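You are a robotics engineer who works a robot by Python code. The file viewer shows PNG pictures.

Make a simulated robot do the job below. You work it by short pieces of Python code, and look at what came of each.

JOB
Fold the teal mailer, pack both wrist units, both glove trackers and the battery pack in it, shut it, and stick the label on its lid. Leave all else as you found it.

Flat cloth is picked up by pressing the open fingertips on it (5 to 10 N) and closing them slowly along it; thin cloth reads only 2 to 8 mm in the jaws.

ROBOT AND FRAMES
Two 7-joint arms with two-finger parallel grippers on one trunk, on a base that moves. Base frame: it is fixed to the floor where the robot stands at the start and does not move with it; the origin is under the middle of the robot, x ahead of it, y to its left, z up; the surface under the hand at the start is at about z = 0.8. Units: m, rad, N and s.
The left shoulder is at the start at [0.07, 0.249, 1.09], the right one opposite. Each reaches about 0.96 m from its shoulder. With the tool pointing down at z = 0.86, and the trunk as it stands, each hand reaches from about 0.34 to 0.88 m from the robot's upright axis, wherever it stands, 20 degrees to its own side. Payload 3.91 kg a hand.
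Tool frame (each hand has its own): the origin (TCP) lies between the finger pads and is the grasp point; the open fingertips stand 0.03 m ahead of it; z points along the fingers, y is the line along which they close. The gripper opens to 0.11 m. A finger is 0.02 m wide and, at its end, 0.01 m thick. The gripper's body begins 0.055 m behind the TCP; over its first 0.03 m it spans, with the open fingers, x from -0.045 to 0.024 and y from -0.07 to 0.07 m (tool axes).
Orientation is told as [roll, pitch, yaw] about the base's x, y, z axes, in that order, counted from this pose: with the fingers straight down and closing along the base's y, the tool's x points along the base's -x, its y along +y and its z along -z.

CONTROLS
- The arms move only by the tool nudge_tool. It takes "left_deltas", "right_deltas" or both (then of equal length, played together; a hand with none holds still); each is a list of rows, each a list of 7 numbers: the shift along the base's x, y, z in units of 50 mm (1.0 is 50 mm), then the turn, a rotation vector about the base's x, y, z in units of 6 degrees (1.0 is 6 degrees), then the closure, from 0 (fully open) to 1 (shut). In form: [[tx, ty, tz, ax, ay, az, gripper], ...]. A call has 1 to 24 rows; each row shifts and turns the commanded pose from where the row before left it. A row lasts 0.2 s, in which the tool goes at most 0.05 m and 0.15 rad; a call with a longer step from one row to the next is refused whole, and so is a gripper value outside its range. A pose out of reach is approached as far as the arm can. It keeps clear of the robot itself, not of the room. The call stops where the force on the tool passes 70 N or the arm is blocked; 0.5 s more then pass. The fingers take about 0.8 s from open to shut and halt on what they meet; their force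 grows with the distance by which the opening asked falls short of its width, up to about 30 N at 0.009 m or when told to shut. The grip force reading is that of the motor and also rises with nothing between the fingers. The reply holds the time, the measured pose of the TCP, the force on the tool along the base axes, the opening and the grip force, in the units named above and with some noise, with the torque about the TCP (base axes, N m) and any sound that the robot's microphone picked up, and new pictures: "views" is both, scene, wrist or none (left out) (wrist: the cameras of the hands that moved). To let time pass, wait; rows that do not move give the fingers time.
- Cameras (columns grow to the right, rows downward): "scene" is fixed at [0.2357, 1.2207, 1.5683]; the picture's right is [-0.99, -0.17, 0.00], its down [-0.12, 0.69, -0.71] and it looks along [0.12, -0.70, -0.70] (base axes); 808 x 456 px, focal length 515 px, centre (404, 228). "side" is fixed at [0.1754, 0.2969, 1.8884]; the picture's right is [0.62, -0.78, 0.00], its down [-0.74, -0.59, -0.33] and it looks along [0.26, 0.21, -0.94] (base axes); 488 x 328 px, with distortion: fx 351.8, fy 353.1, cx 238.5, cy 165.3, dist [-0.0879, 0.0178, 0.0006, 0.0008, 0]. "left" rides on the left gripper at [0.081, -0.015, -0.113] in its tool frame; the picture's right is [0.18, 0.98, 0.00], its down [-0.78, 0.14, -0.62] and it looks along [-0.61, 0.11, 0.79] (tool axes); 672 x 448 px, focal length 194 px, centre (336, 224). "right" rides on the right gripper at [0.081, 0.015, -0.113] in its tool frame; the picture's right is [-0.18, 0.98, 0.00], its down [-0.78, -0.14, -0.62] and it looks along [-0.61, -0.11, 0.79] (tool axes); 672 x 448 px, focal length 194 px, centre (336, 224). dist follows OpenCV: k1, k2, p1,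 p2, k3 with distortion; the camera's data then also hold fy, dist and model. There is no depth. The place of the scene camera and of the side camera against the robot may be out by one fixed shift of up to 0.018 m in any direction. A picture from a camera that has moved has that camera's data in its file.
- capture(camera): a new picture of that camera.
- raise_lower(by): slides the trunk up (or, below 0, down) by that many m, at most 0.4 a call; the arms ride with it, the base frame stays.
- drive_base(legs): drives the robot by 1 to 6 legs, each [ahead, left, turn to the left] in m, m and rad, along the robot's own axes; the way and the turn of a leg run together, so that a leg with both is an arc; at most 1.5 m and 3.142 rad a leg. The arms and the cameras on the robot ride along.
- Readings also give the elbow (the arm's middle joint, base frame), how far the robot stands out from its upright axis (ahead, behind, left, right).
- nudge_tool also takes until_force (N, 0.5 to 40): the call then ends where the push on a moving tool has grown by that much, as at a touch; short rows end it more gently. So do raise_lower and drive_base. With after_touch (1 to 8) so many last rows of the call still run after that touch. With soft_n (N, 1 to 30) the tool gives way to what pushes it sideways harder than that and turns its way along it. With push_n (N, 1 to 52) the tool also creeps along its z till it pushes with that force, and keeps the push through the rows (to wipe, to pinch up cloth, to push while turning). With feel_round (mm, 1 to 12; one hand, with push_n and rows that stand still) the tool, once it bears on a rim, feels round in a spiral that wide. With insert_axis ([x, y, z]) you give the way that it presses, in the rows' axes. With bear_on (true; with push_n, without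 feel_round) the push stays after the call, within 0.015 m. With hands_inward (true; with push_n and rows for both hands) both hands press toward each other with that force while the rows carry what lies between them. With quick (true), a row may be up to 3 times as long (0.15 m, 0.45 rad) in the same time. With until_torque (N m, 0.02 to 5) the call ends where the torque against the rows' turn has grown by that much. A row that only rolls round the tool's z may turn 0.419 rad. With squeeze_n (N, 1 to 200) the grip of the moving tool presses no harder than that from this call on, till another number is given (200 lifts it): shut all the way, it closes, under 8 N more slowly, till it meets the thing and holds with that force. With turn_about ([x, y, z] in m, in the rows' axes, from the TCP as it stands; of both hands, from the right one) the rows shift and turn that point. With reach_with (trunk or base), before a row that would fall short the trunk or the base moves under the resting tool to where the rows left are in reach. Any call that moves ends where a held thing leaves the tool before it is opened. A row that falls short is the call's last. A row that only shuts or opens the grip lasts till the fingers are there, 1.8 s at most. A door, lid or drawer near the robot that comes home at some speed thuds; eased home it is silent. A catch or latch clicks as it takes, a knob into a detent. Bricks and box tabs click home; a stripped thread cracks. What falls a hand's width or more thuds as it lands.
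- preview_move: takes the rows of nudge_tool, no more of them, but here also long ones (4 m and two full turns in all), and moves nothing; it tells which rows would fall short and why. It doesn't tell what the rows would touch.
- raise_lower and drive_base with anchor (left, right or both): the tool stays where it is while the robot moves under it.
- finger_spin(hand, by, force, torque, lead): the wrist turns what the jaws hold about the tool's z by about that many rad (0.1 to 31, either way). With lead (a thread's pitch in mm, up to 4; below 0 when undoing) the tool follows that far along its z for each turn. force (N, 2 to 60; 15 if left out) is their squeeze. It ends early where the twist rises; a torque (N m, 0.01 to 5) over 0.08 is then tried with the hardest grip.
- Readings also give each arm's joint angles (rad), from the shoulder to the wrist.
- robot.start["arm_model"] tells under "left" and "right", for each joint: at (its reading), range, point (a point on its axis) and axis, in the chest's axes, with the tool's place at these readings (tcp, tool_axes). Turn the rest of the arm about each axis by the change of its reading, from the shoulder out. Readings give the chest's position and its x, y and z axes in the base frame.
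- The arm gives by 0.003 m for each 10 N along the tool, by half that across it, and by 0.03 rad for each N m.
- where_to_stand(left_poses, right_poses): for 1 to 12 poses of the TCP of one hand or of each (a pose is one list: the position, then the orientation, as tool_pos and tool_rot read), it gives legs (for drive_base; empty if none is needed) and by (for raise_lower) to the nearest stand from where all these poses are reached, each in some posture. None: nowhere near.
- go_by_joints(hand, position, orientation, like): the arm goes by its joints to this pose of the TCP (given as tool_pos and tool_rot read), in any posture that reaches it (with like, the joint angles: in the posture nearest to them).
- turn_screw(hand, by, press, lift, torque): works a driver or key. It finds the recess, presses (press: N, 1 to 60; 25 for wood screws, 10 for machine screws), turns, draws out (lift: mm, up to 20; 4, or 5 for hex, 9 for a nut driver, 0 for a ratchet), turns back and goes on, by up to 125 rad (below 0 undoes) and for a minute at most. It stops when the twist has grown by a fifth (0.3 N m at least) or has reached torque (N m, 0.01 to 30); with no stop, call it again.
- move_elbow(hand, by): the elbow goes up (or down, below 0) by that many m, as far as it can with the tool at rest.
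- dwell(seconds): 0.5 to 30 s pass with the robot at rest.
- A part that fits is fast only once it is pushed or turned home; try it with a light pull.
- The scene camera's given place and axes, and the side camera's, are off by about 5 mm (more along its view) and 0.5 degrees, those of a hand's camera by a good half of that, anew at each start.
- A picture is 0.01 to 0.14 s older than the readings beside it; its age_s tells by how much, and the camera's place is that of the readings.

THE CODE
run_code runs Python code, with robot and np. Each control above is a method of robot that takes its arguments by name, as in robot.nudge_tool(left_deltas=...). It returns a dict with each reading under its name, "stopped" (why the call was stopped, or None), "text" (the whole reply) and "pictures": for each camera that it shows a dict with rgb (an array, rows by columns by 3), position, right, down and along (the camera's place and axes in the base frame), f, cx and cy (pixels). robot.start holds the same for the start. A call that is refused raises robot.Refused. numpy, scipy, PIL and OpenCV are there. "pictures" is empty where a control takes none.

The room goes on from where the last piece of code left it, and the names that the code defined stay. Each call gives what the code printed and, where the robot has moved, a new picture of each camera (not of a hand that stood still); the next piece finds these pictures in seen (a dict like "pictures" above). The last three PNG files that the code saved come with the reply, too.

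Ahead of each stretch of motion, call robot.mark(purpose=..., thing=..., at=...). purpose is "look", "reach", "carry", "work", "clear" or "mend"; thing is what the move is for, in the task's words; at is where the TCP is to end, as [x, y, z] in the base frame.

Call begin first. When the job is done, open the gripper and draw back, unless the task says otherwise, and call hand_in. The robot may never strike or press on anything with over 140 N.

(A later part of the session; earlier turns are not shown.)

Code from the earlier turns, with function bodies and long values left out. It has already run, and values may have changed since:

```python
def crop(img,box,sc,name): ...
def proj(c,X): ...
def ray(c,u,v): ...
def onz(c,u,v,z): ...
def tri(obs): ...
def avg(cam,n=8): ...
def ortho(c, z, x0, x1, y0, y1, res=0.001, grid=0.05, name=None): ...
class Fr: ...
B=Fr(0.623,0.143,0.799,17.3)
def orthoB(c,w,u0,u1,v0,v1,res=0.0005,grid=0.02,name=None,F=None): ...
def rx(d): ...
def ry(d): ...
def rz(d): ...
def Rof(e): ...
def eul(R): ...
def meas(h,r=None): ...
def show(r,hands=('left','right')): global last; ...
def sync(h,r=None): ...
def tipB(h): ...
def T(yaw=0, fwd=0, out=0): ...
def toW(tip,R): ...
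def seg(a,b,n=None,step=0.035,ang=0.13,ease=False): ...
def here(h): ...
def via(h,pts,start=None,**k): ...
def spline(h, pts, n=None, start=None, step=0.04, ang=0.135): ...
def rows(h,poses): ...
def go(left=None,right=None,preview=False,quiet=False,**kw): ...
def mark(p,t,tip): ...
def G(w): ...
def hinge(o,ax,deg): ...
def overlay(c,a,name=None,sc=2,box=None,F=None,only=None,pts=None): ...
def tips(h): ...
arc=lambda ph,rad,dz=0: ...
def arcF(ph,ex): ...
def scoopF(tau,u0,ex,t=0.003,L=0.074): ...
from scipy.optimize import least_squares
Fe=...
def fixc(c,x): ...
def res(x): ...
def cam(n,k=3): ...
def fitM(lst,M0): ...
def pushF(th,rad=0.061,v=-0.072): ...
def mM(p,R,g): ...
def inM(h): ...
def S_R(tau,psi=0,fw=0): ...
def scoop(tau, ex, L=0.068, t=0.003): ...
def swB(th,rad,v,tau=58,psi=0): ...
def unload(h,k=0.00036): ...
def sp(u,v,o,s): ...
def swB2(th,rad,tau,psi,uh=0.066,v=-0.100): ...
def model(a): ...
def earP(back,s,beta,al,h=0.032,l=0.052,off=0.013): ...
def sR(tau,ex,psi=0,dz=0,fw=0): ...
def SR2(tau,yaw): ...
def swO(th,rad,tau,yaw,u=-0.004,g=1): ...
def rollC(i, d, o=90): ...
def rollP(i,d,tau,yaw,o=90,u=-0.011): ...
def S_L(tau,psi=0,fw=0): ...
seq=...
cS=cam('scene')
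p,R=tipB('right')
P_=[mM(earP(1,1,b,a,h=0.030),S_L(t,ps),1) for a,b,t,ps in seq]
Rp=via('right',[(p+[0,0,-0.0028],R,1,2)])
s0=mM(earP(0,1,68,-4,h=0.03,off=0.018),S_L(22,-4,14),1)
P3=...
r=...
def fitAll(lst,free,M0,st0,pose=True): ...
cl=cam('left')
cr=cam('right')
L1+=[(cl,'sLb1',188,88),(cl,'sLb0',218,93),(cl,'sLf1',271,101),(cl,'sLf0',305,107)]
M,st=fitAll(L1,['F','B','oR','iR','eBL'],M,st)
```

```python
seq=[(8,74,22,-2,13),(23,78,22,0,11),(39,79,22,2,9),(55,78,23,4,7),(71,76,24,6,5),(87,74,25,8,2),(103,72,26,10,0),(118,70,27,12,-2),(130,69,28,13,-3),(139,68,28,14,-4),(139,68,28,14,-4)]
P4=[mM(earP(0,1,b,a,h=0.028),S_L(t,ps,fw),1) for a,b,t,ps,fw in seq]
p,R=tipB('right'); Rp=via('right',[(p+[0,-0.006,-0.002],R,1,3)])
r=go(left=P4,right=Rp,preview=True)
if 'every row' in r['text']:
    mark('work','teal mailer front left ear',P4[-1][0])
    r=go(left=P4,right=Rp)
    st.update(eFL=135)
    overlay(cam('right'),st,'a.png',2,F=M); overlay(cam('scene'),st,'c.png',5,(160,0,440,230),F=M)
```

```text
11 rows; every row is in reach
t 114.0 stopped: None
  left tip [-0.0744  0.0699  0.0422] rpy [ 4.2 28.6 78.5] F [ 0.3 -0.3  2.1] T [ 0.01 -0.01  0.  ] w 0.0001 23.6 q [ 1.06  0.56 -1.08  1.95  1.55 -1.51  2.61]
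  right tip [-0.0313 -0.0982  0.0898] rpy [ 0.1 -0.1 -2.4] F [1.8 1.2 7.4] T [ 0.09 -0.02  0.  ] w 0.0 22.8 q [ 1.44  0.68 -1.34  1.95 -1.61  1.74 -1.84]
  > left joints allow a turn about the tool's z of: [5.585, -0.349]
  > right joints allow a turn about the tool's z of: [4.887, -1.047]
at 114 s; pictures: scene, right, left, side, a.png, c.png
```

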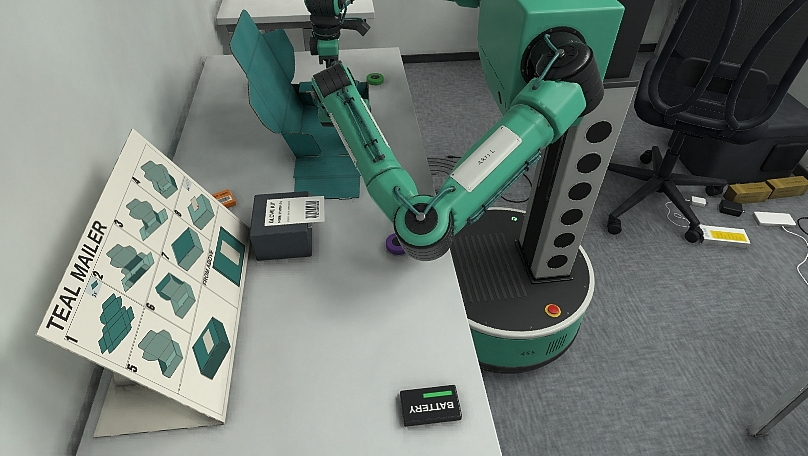

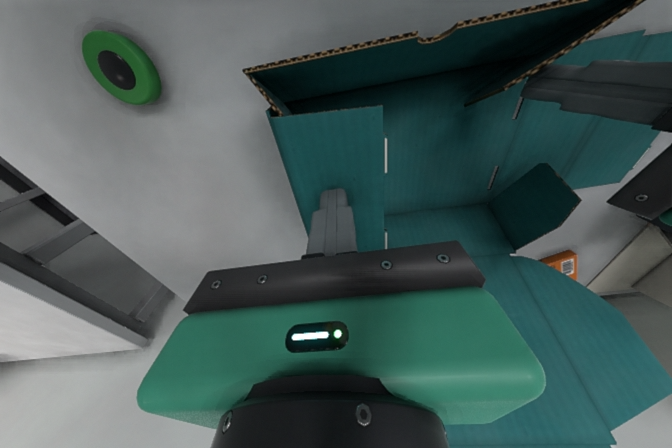

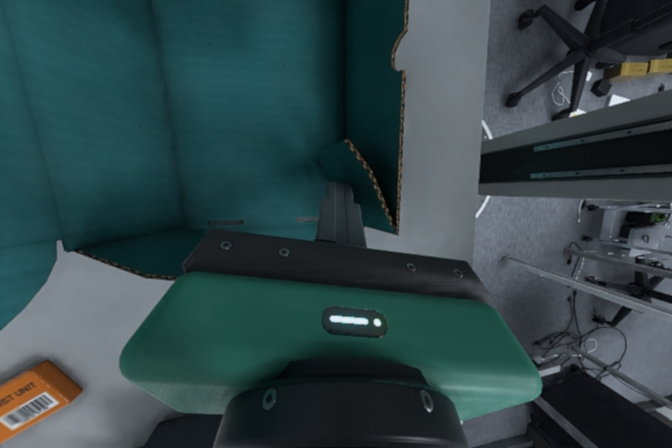

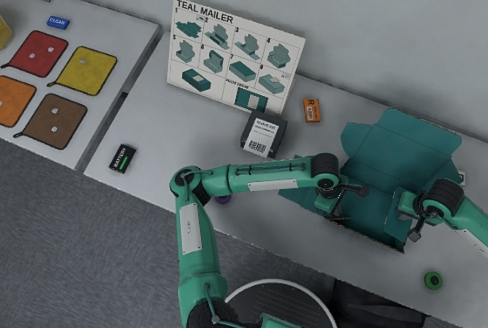

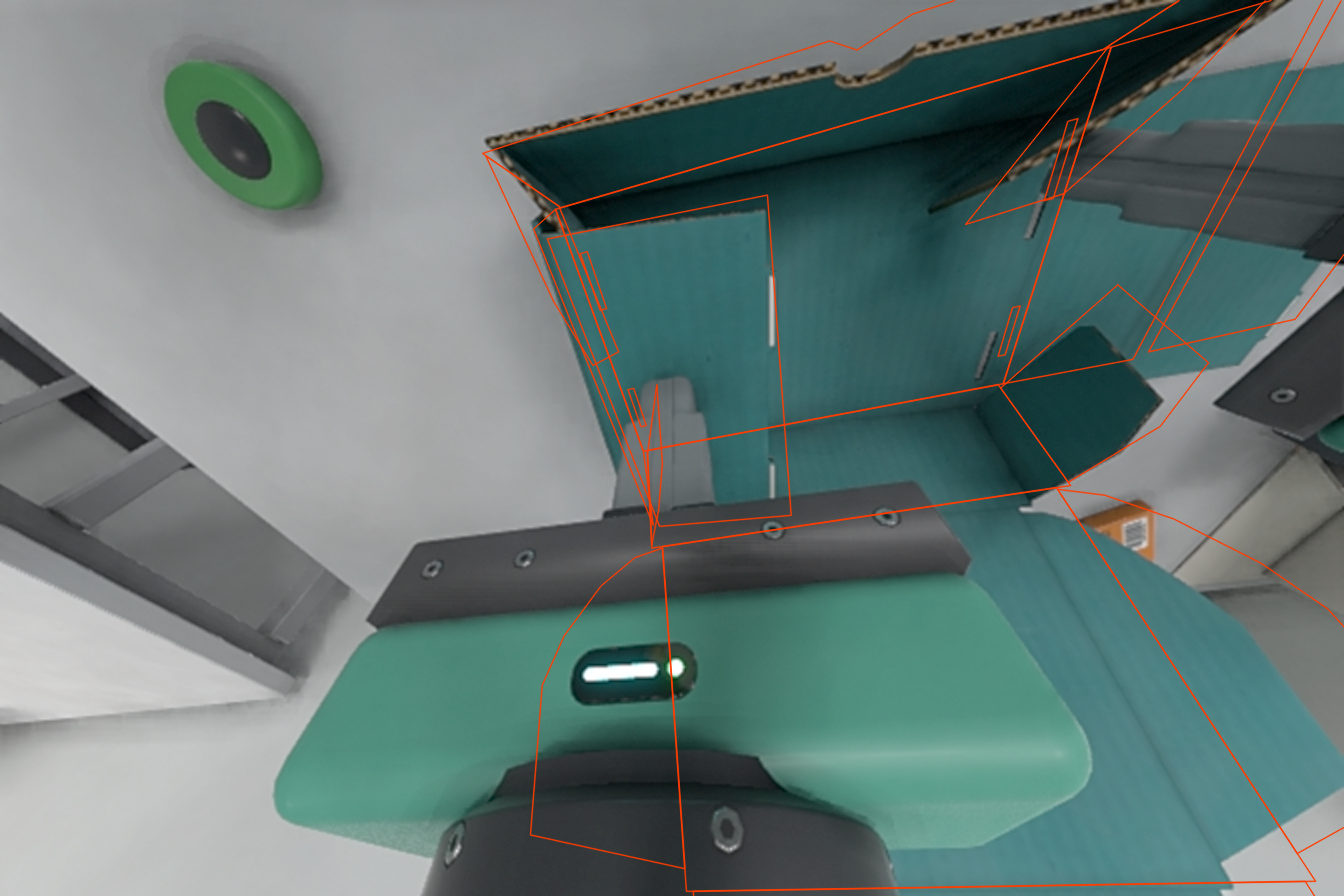

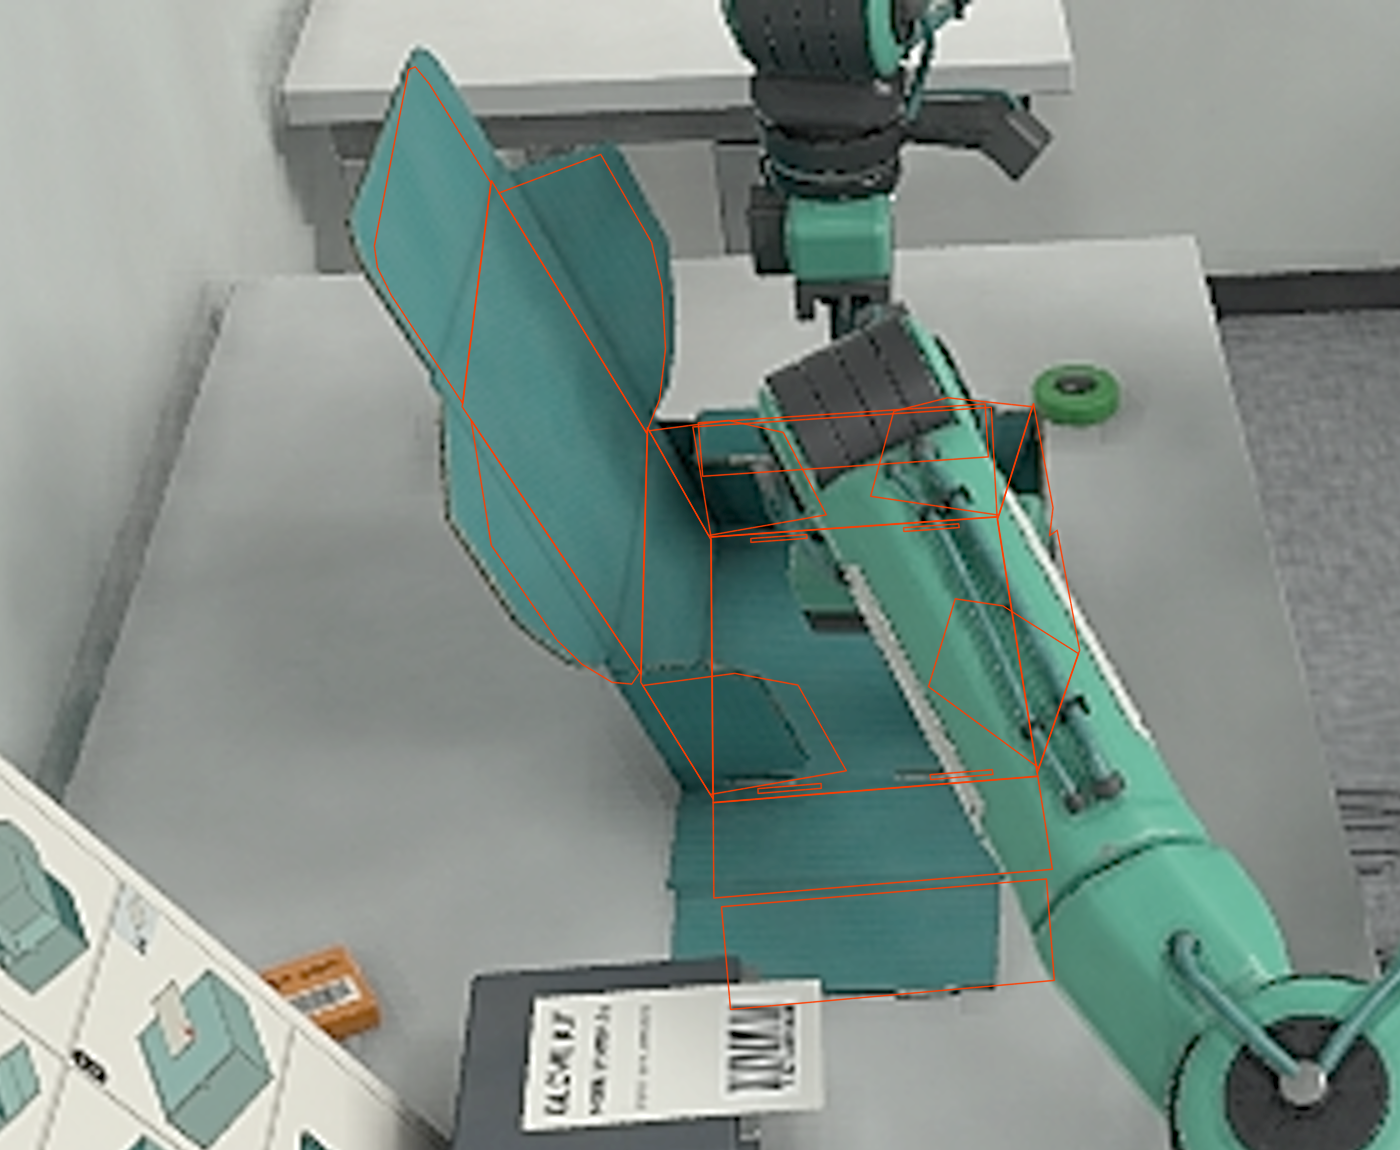

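```python
cl=cam('left'); cr=cam('right')
L1=[(cr,k,u/2,v/2) for k,(u,v) in [(('F',1),(489,144)),(('F',2),(833,70)),(('F',4),(915,52)),('sLf1',(1029,237)),('sLb0',(994,332)),('sLb1',(979,379)),(('iR',1),(766,210)),(('oR',1),(537,221)),(('eBL',1),(1090,325)),(('eBL',2),(1161,402)),(('B',2),(1028,507)),(('eFL',1),(929,211))]]
L1+=[(cl,'sLb1',207,223),(cl,'sLb0',243,222),(cl,'sLf1',297,219),(cl,('F',5),397,233),(cl,('eFL',2),346,140)]
M,st=fitAll(L1,['F','B','oR','iR','eBL','eFL'],M,st)
print(inM('right')[0],inM('left')[0])
st['eFL']=72
Pn=model(st); print(Pn['eFL'],Pn['eBL'])
P_=spline('left',[mM((-0.035,0.135,0.05),S_L(22,8,-2),1),mM((-0.025,0.165,0.085),S_L(14,4),1),mM((-0.008,0.152,0.108),S_L(5,1),0.55),mM((0.0,0.139,0.104),S_L(0,0),0.1)],step=0.025)
P_+=[P_[-1]]*2
r=go(left=P_,preview=True)
if 'every row' in r['text']:
    mark('reach','teal mailer left ears',P_[-1][0])
    r=go(left=P_); show(r,('right',))
    overlay(cam('right'),st,'a.png',2,F=M); overlay(cam('left'),st,'b.png',2,F=M)
```

```text
M [-0.0162 -0.0245] -3.35 {'F': 72, 'B': 69, 'oR': 99, 'iR': 70, 'eBL': 75, 'eFL': 154} [-2.   0.7  1.3 -0.9  0.  -0.7  0.9 -2.1  0.5  0.3 -0.1 -0.4  1.6  0.1 -1.8  0.4 -0.7 -1.4  0.6  1.8  2.3  0.7 -2.5 -0.2  0.  -0.3 -2.1 -0.7 -0.6  0.1 -0.6
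  0.6 -2.5 -1.8]
[-0.0108 -0.0745  0.0893] [-0.0637  0.0908  0.0417]
[[-0.0809  0.12    0.0059]
 [-0.013   0.1432  0.0276]
 [-0.0291  0.1432  0.0781]
 [-0.0575  0.1348  0.0826]
 [-0.1019  0.12    0.0716]] [[0.0811 0.12   0.0058]
 [0.0136 0.1397 0.0319]
 [0.0331 0.1397 0.0823]
 [0.0621 0.1326 0.085 ]
 [0.1064 0.12   0.0711]]
9 rows; every row is in reach
t 116.0 stopped: None
  left tip [-0.0091  0.1148  0.1028] rpy [-0.2 -0.4 86.3] F [ 0.  -0.2  0.4] T [0.03 0.02 0.  ] w 0.0994 0.1 q [ 1.44  0.46 -1.3   1.8   1.49 -1.81  2.82]
  > left joints allow a turn about the tool's z of: [5.76, -0.175]
t 116.0 stopped: None
  right tip [-0.0313 -0.0983  0.0894] rpy [-0.1 -0.1 -2.4] F [ 1.5 -0.4  7.4] T [ 0.08 -0.06  0.03] w 0.0 23.3 q [ 1.44  0.68 -1.34  1.95 -1.61  1.74 -1.84]
  > left joints allow a turn about the tool's z of: [5.76, -0.175]
at 116 s; pictures: scene, left, side, a.png, b.png
```

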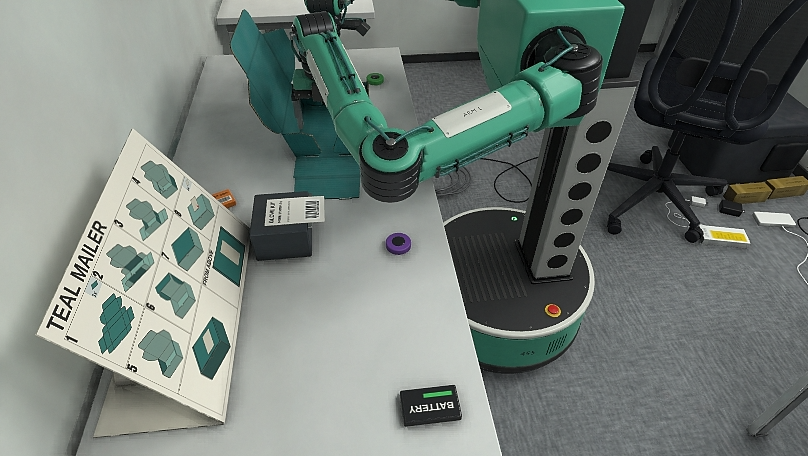

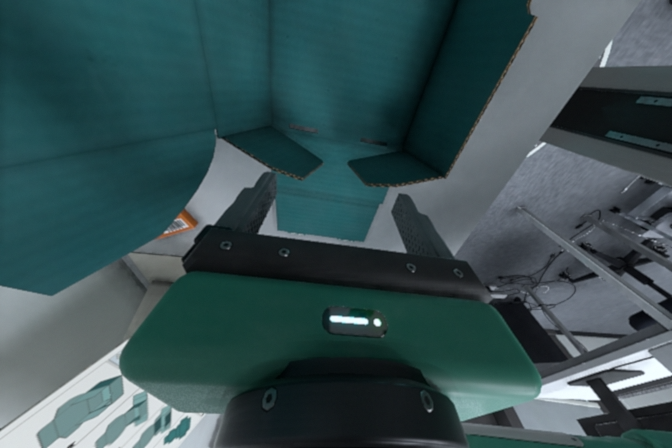

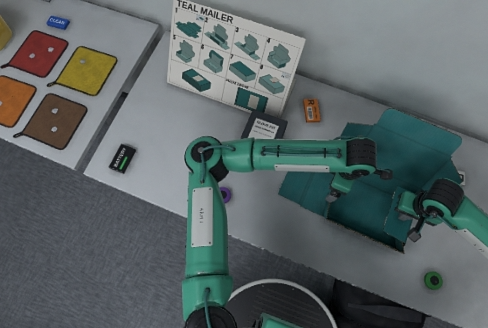

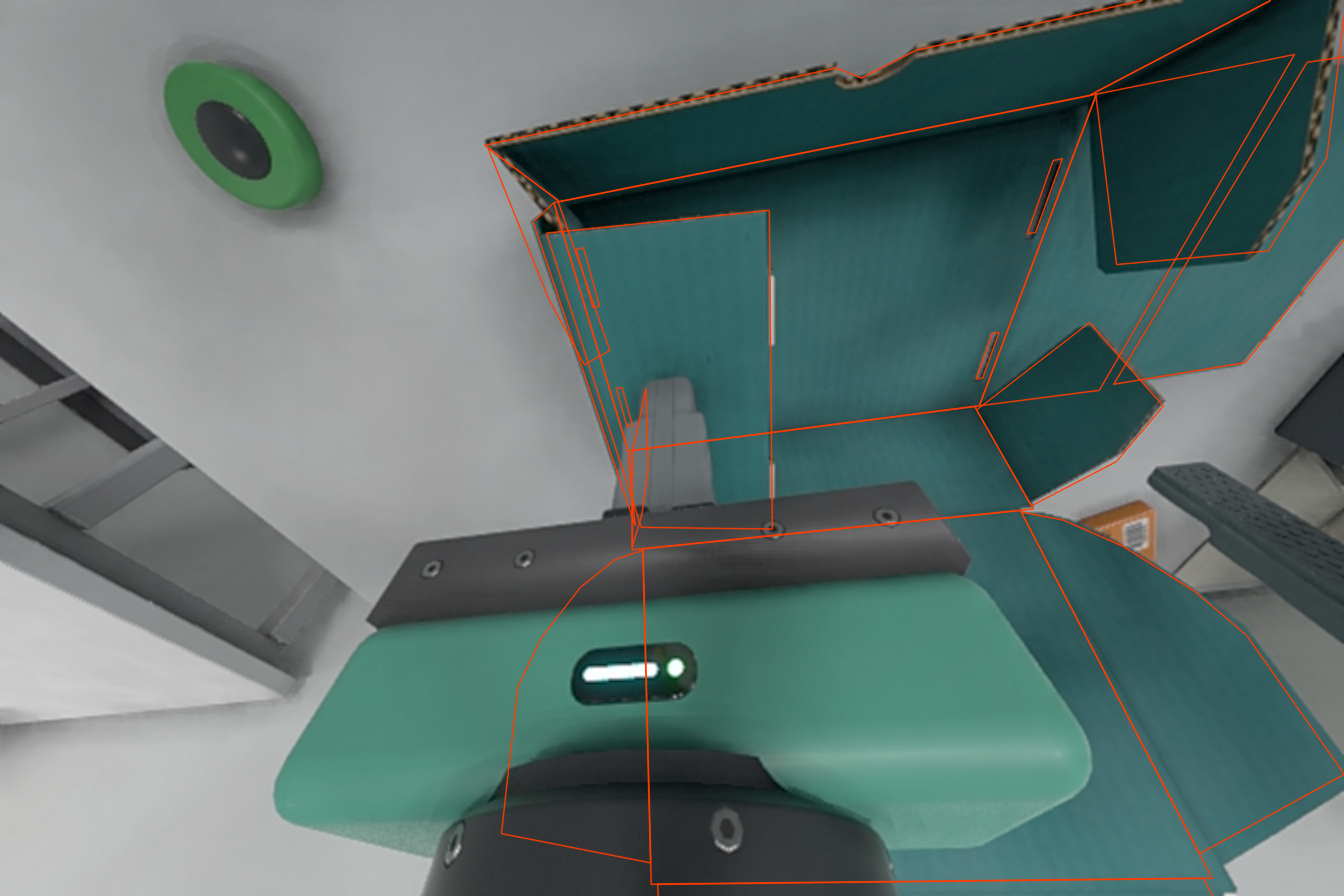

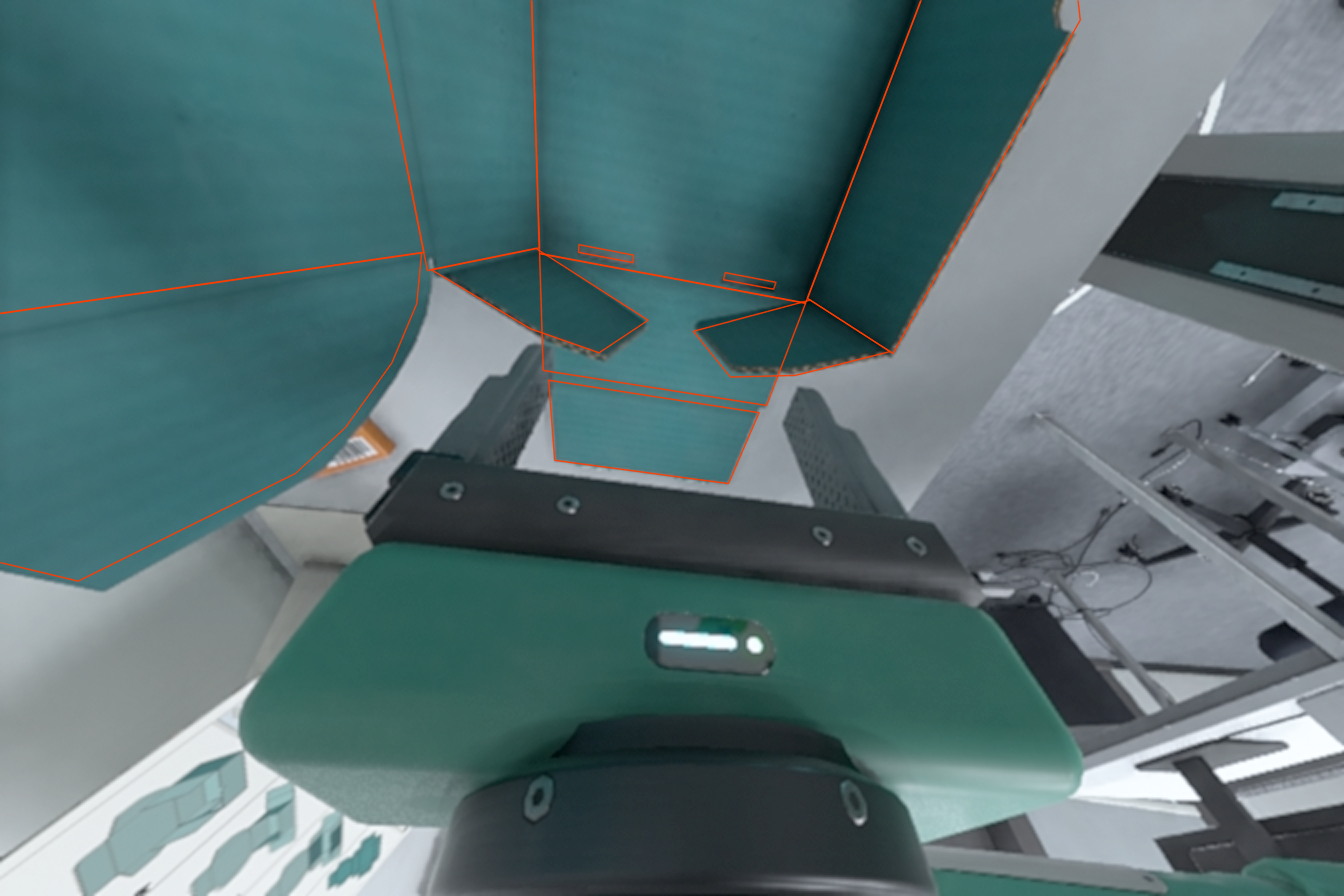

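```python
def kn(d,pre=0.002):
    d=np.radians(d); u=0.08+0.069*np.sin(d)-0.0465*np.cos(d); w=0.0015+0.069*np.cos(d)+0.0465*np.sin(d)
    return mM((0.001,0.133,w-pre),S_L(0),G(min(0.11,2*(u-0.005))))
sync('left')
P_=[mM((0.002,0.135,0.094),S_L(0),0),mM((0.002,0.133,0.086),S_L(0),0),kn(20,0),kn(20)]+[kn(d) for d in (17.5,15,12.5,10,7.5,5,3,1.5,1.5,1.5,1.5)]
mark('work','teal mailer left ears',P_[-1][0])
r=go(left=P_); show(r,('right',)); print(inM('left')[0])
st.update(F=87,B=87,eFL=76,eBL=76)
overlay(cam('right'),st,'a.png',2,F=M); overlay(cam('left'),st,'b.png',2,F=M)
```

```text
t 119.0 stopped: None
  left tip [-0.0071  0.1076  0.0772] rpy [-0.2  0.1 86.9] F [-0.2  1.4 15.3] T [0.08 0.01 0.02] w 0.0592 0.1 q [ 1.4   0.46 -1.32  1.79  1.45 -1.77  2.82]
  > left joints allow a turn about the tool's z of: [5.76, -0.175]
t 119.0 stopped: None
  right tip [-0.0324 -0.0996  0.0853] rpy [-0.1  0.1 -2.7] F [ 0.5 -2.   2.5] T [-0.04 -0.02  0.  ] w 0.0 23.3 q [ 1.44  0.68 -1.35  1.95 -1.61  1.74 -1.84]
  > left joints allow a turn about the tool's z of: [5.76, -0.175]
[0.0013 0.1324 0.0767]
at 119 s; pictures: scene, left, side, a.png, b.png
```

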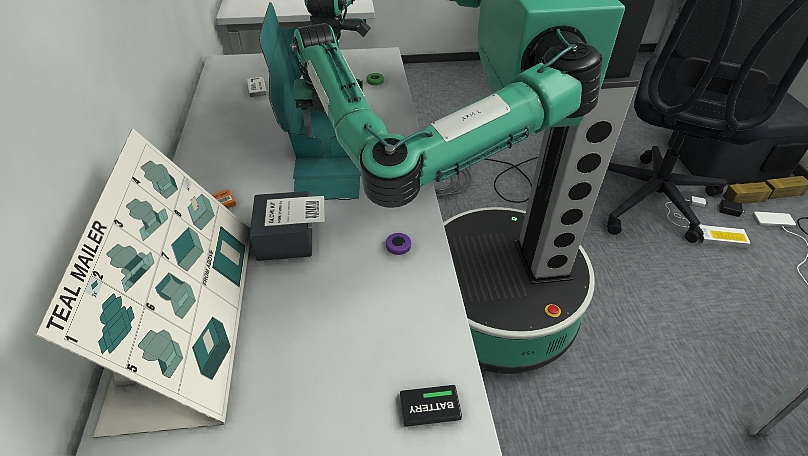

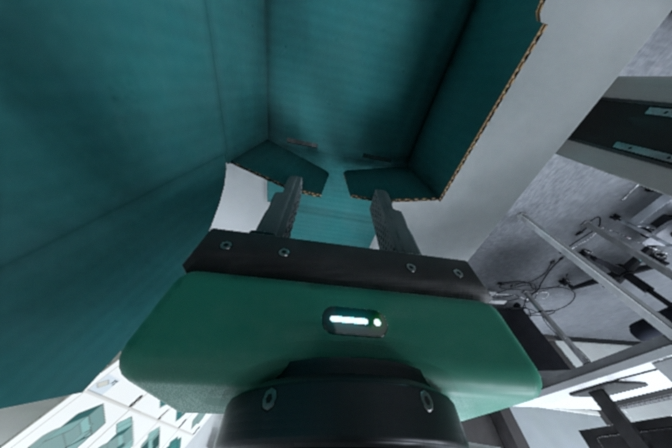

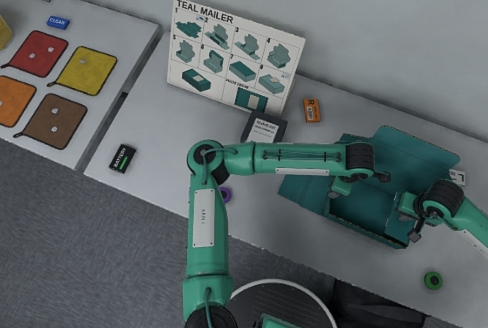

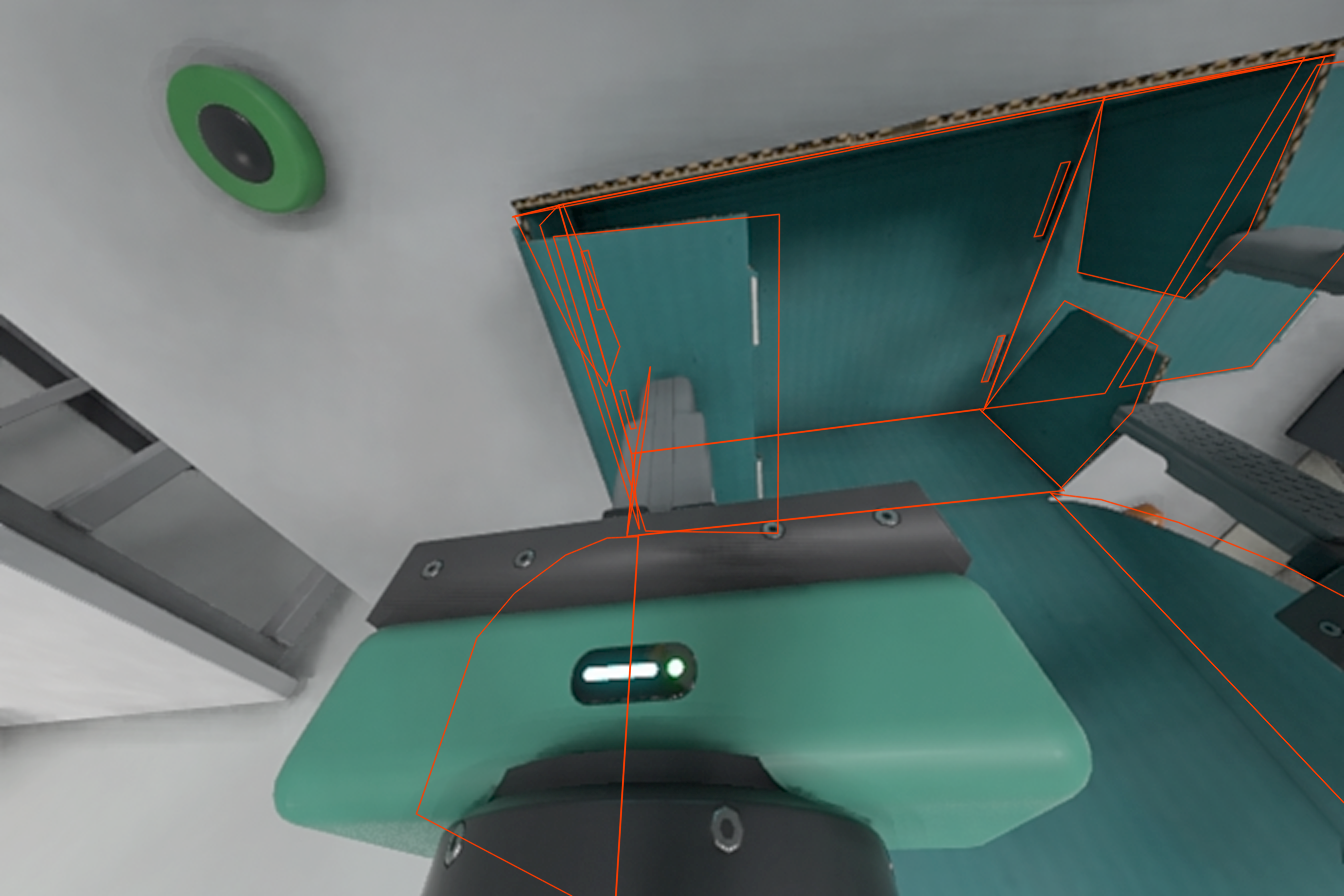

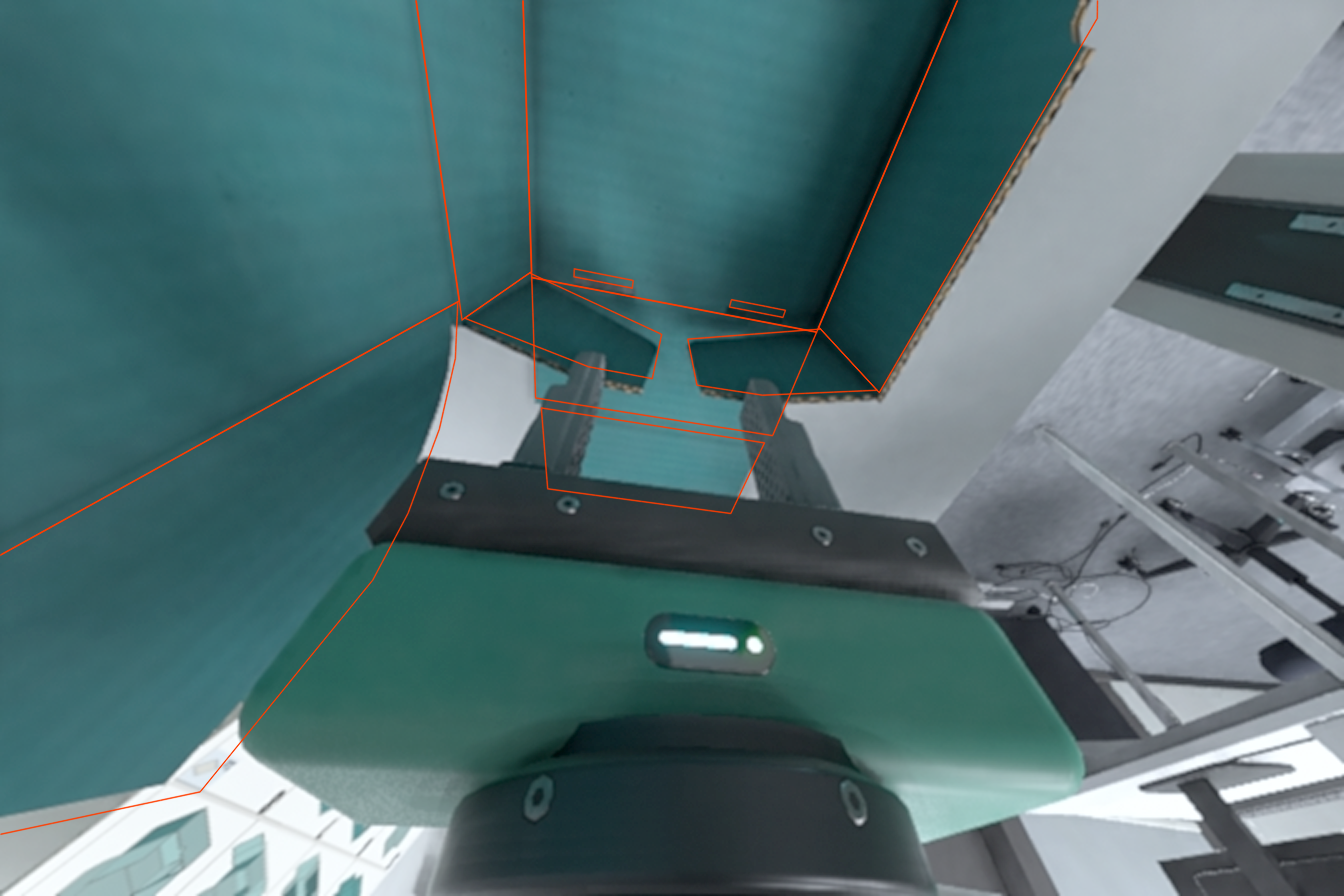

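```python
p,R=tipB('left')
pR=inM('right')[0]; print(pR)
sync('right'); unload('right'); 
def strad(vin,vout,w,u=-0.011): return mM((u,(vin+vout)/2,w),T(),G(vin-vout))
v0=M.b(B.w(tipB('right')[0]))[1]
Rp=[strad(v0,v0+(-0.131-v0)*s,0.0845+0.003*min(1,3*s)) for s in np.linspace(0,1,9)[1:]]+[strad(v0,-0.131,0.0865)]*2
Lp=via('left',[(p+[0,0,-0.0005],R,G(0.05),4)])
mark('work','teal mailer right side wall',strad(-0.1145,-0.1245,0.022)[0])
r=go(Lp,Rp); print(inM('right')[0])
st.update(F=87,B=87,oR=90,iR=88)
overlay(cam('right'),st,'a.png',2,F=M); overlay(cam('side'),st,'c.png',7,(340,150,488,290),F=M)
```

```text
[-0.0118 -0.076   0.0848]
t 121.1 stopped: None
  left tip [-0.0072  0.1086  0.0745] rpy [-0.3  0.1 86.7] F [-0.8  1.3 10.3] T [ 0.04 -0.08  0.01] w 0.0492 0.2 q [ 1.4   0.46 -1.32  1.79  1.44 -1.77  2.82]
  right tip [-0.0326 -0.1282  0.0894] rpy [ 0.5  0.1 -2.7] F [-1.3  1.9  1.8] T [0.14 0.04 0.07] w 0.0561 0.8 q [ 1.44  0.75 -1.33  1.97 -1.6   1.74 -1.88]
  > left joints allow a turn about the tool's z of: [5.76, -0.175]
  > right joints allow a turn about the tool's z of: [4.887, -1.047]
[-0.0104 -0.1045  0.0889]
at 121 s; pictures: scene, right, left, side, a.png, c.png
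```

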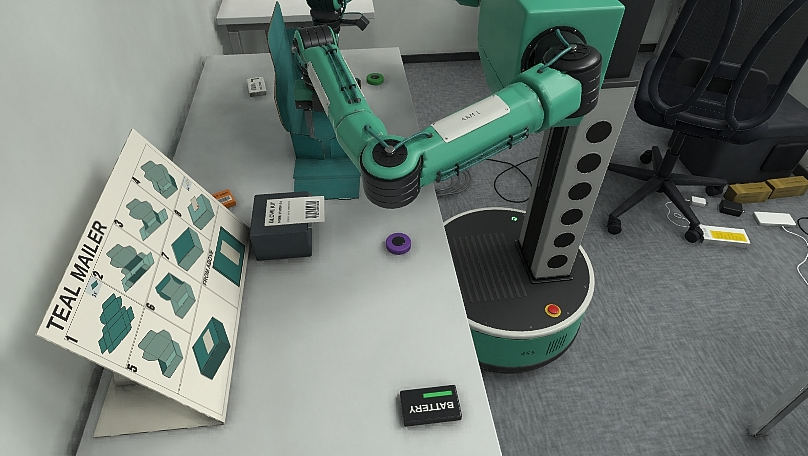

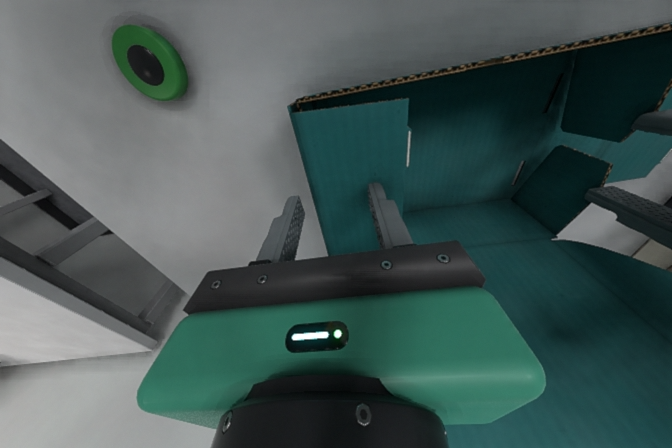

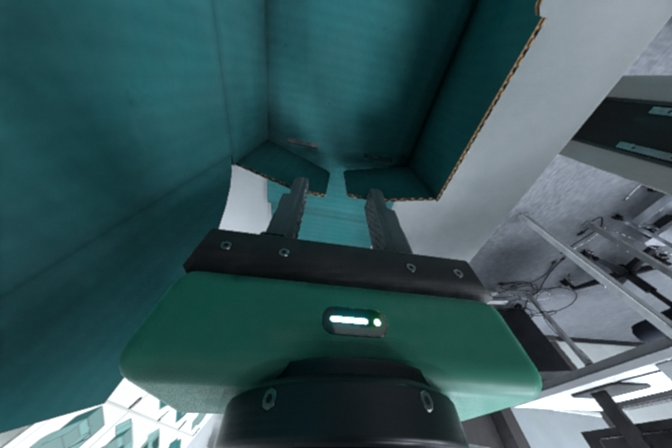

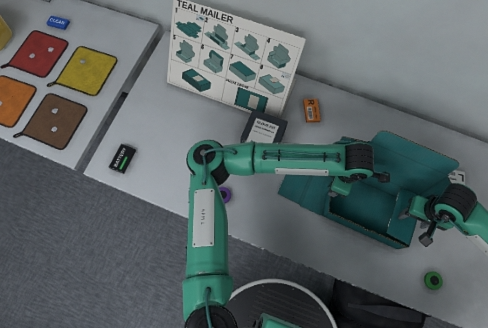

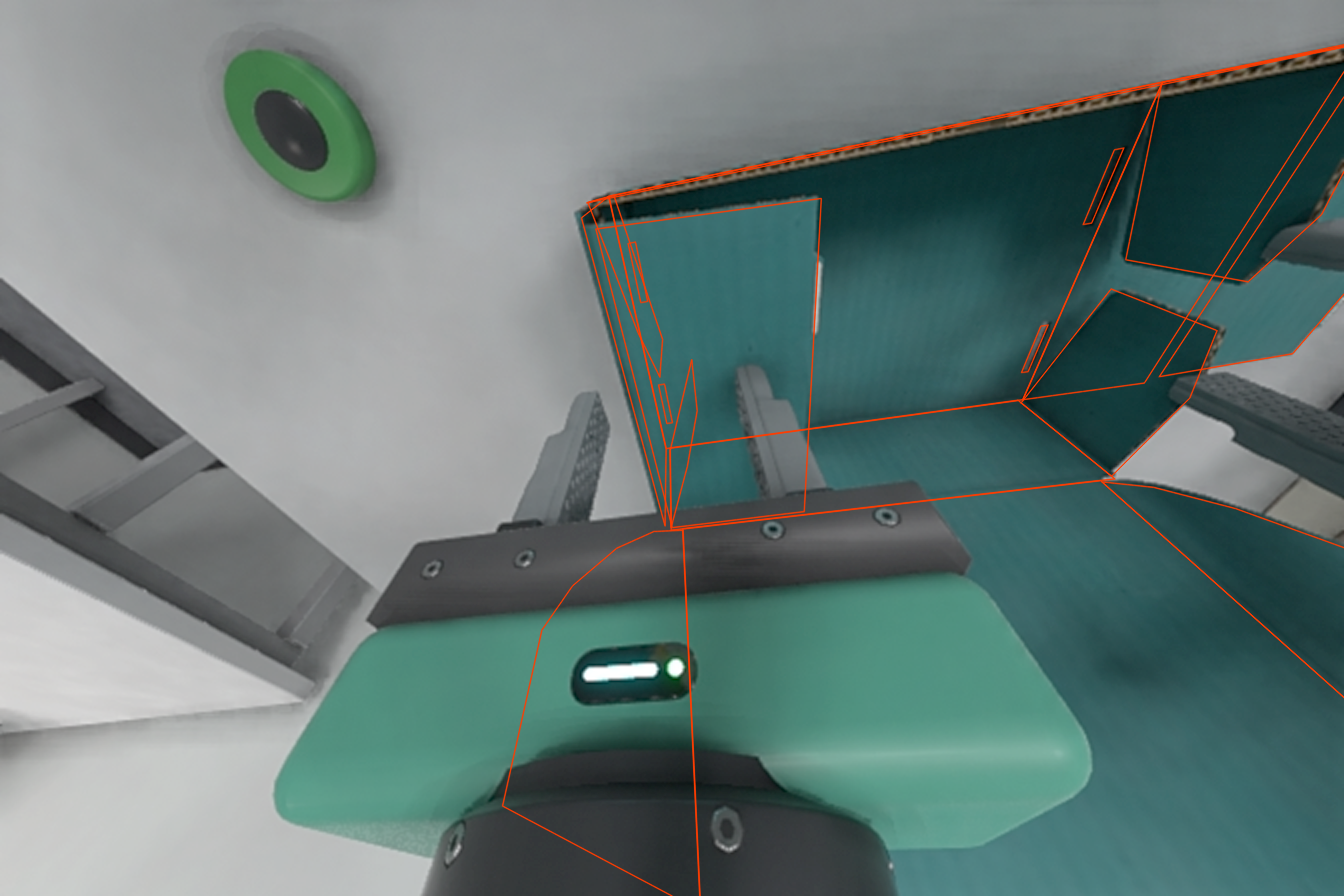

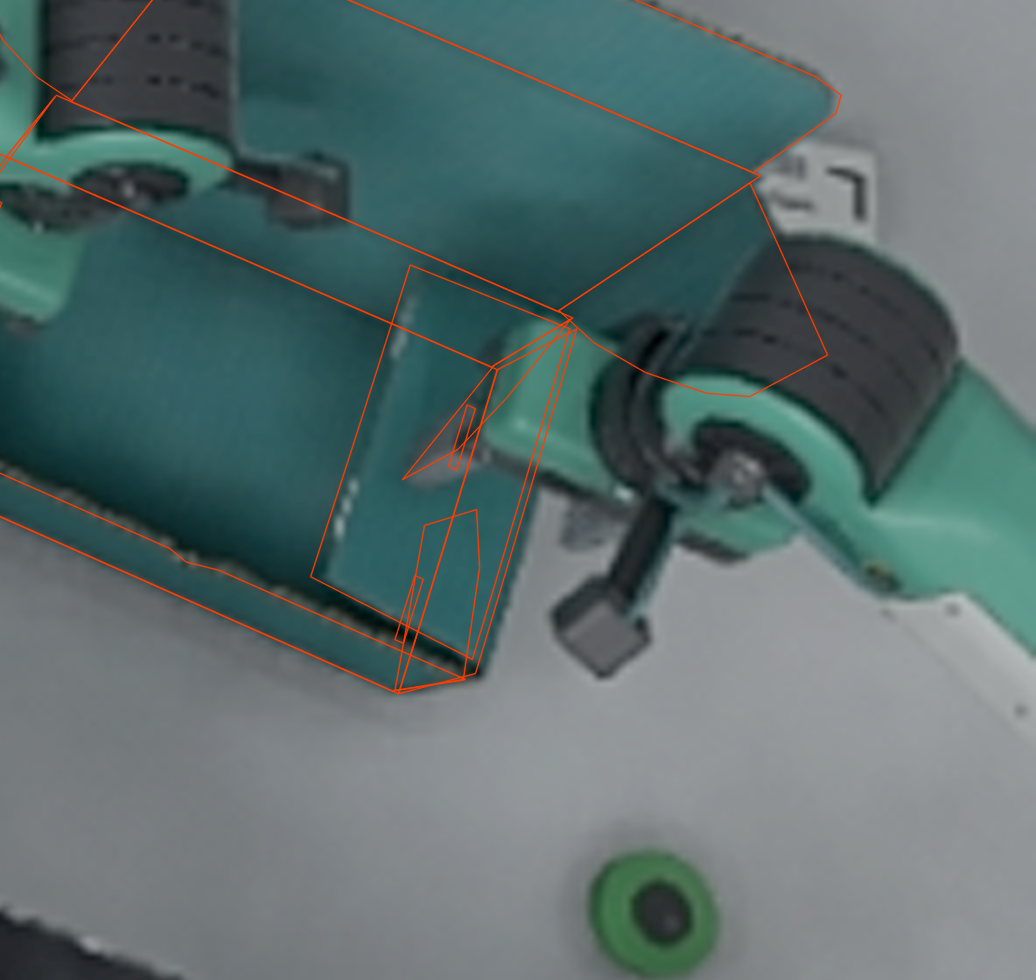

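```python
unload('right')
def rl(i,d,vout): c=rollC(i,d); return strad(c[0],vout,c[1])
Rp=[rl(i,d,vo) for i,d,vo in ((90,.042,-.131),(100,.043,-.131),(110,.043,-.130),(119,.044,-.128),(128,.045,-.1265),(137,.046,-.126),(145,.047,-.1255),(152,.048,-.1255),(152,.048,-.1255),(152,.048,-.1255))]
r=go(right=Rp); print(inM('right')[0]); show(r,('left',))
st.update(F=88,B=88,iR=152,eFR=90,eBR=90)
overlay(cam('right'),st,'a.png',2,F=M); overlay(cam('side'),st,'c.png',7,(340,150,488,290),F=M)
```

```text
t 123.2 stopped: None
  right tip [-0.0343 -0.1309  0.0364] rpy [-0.2 -0.3 -3.7] F [1.4 2.  1.8] T [ 0.09 -0.06 -0.01] w 0.0331 1.2 q [ 1.36  0.76 -1.38  1.98 -1.7   1.67 -1.87]
  > right joints allow a turn about the tool's z of: [4.887, -1.047]
[-0.0119 -0.1073  0.0359]
t 123.2 stopped: None
  left tip [-0.0073  0.1087  0.0744] rpy [-0.2  0.1 86.7] F [-0.8  1.8 10.7] T [ 0.05 -0.01  0.02] w 0.0492 0.0 q [ 1.4   0.46 -1.32  1.79  1.44 -1.77  2.82]
  > right joints allow a turn about the tool's z of: [4.887, -1.047]
at 123 s; pictures: scene, right, side, a.png, c.png
```

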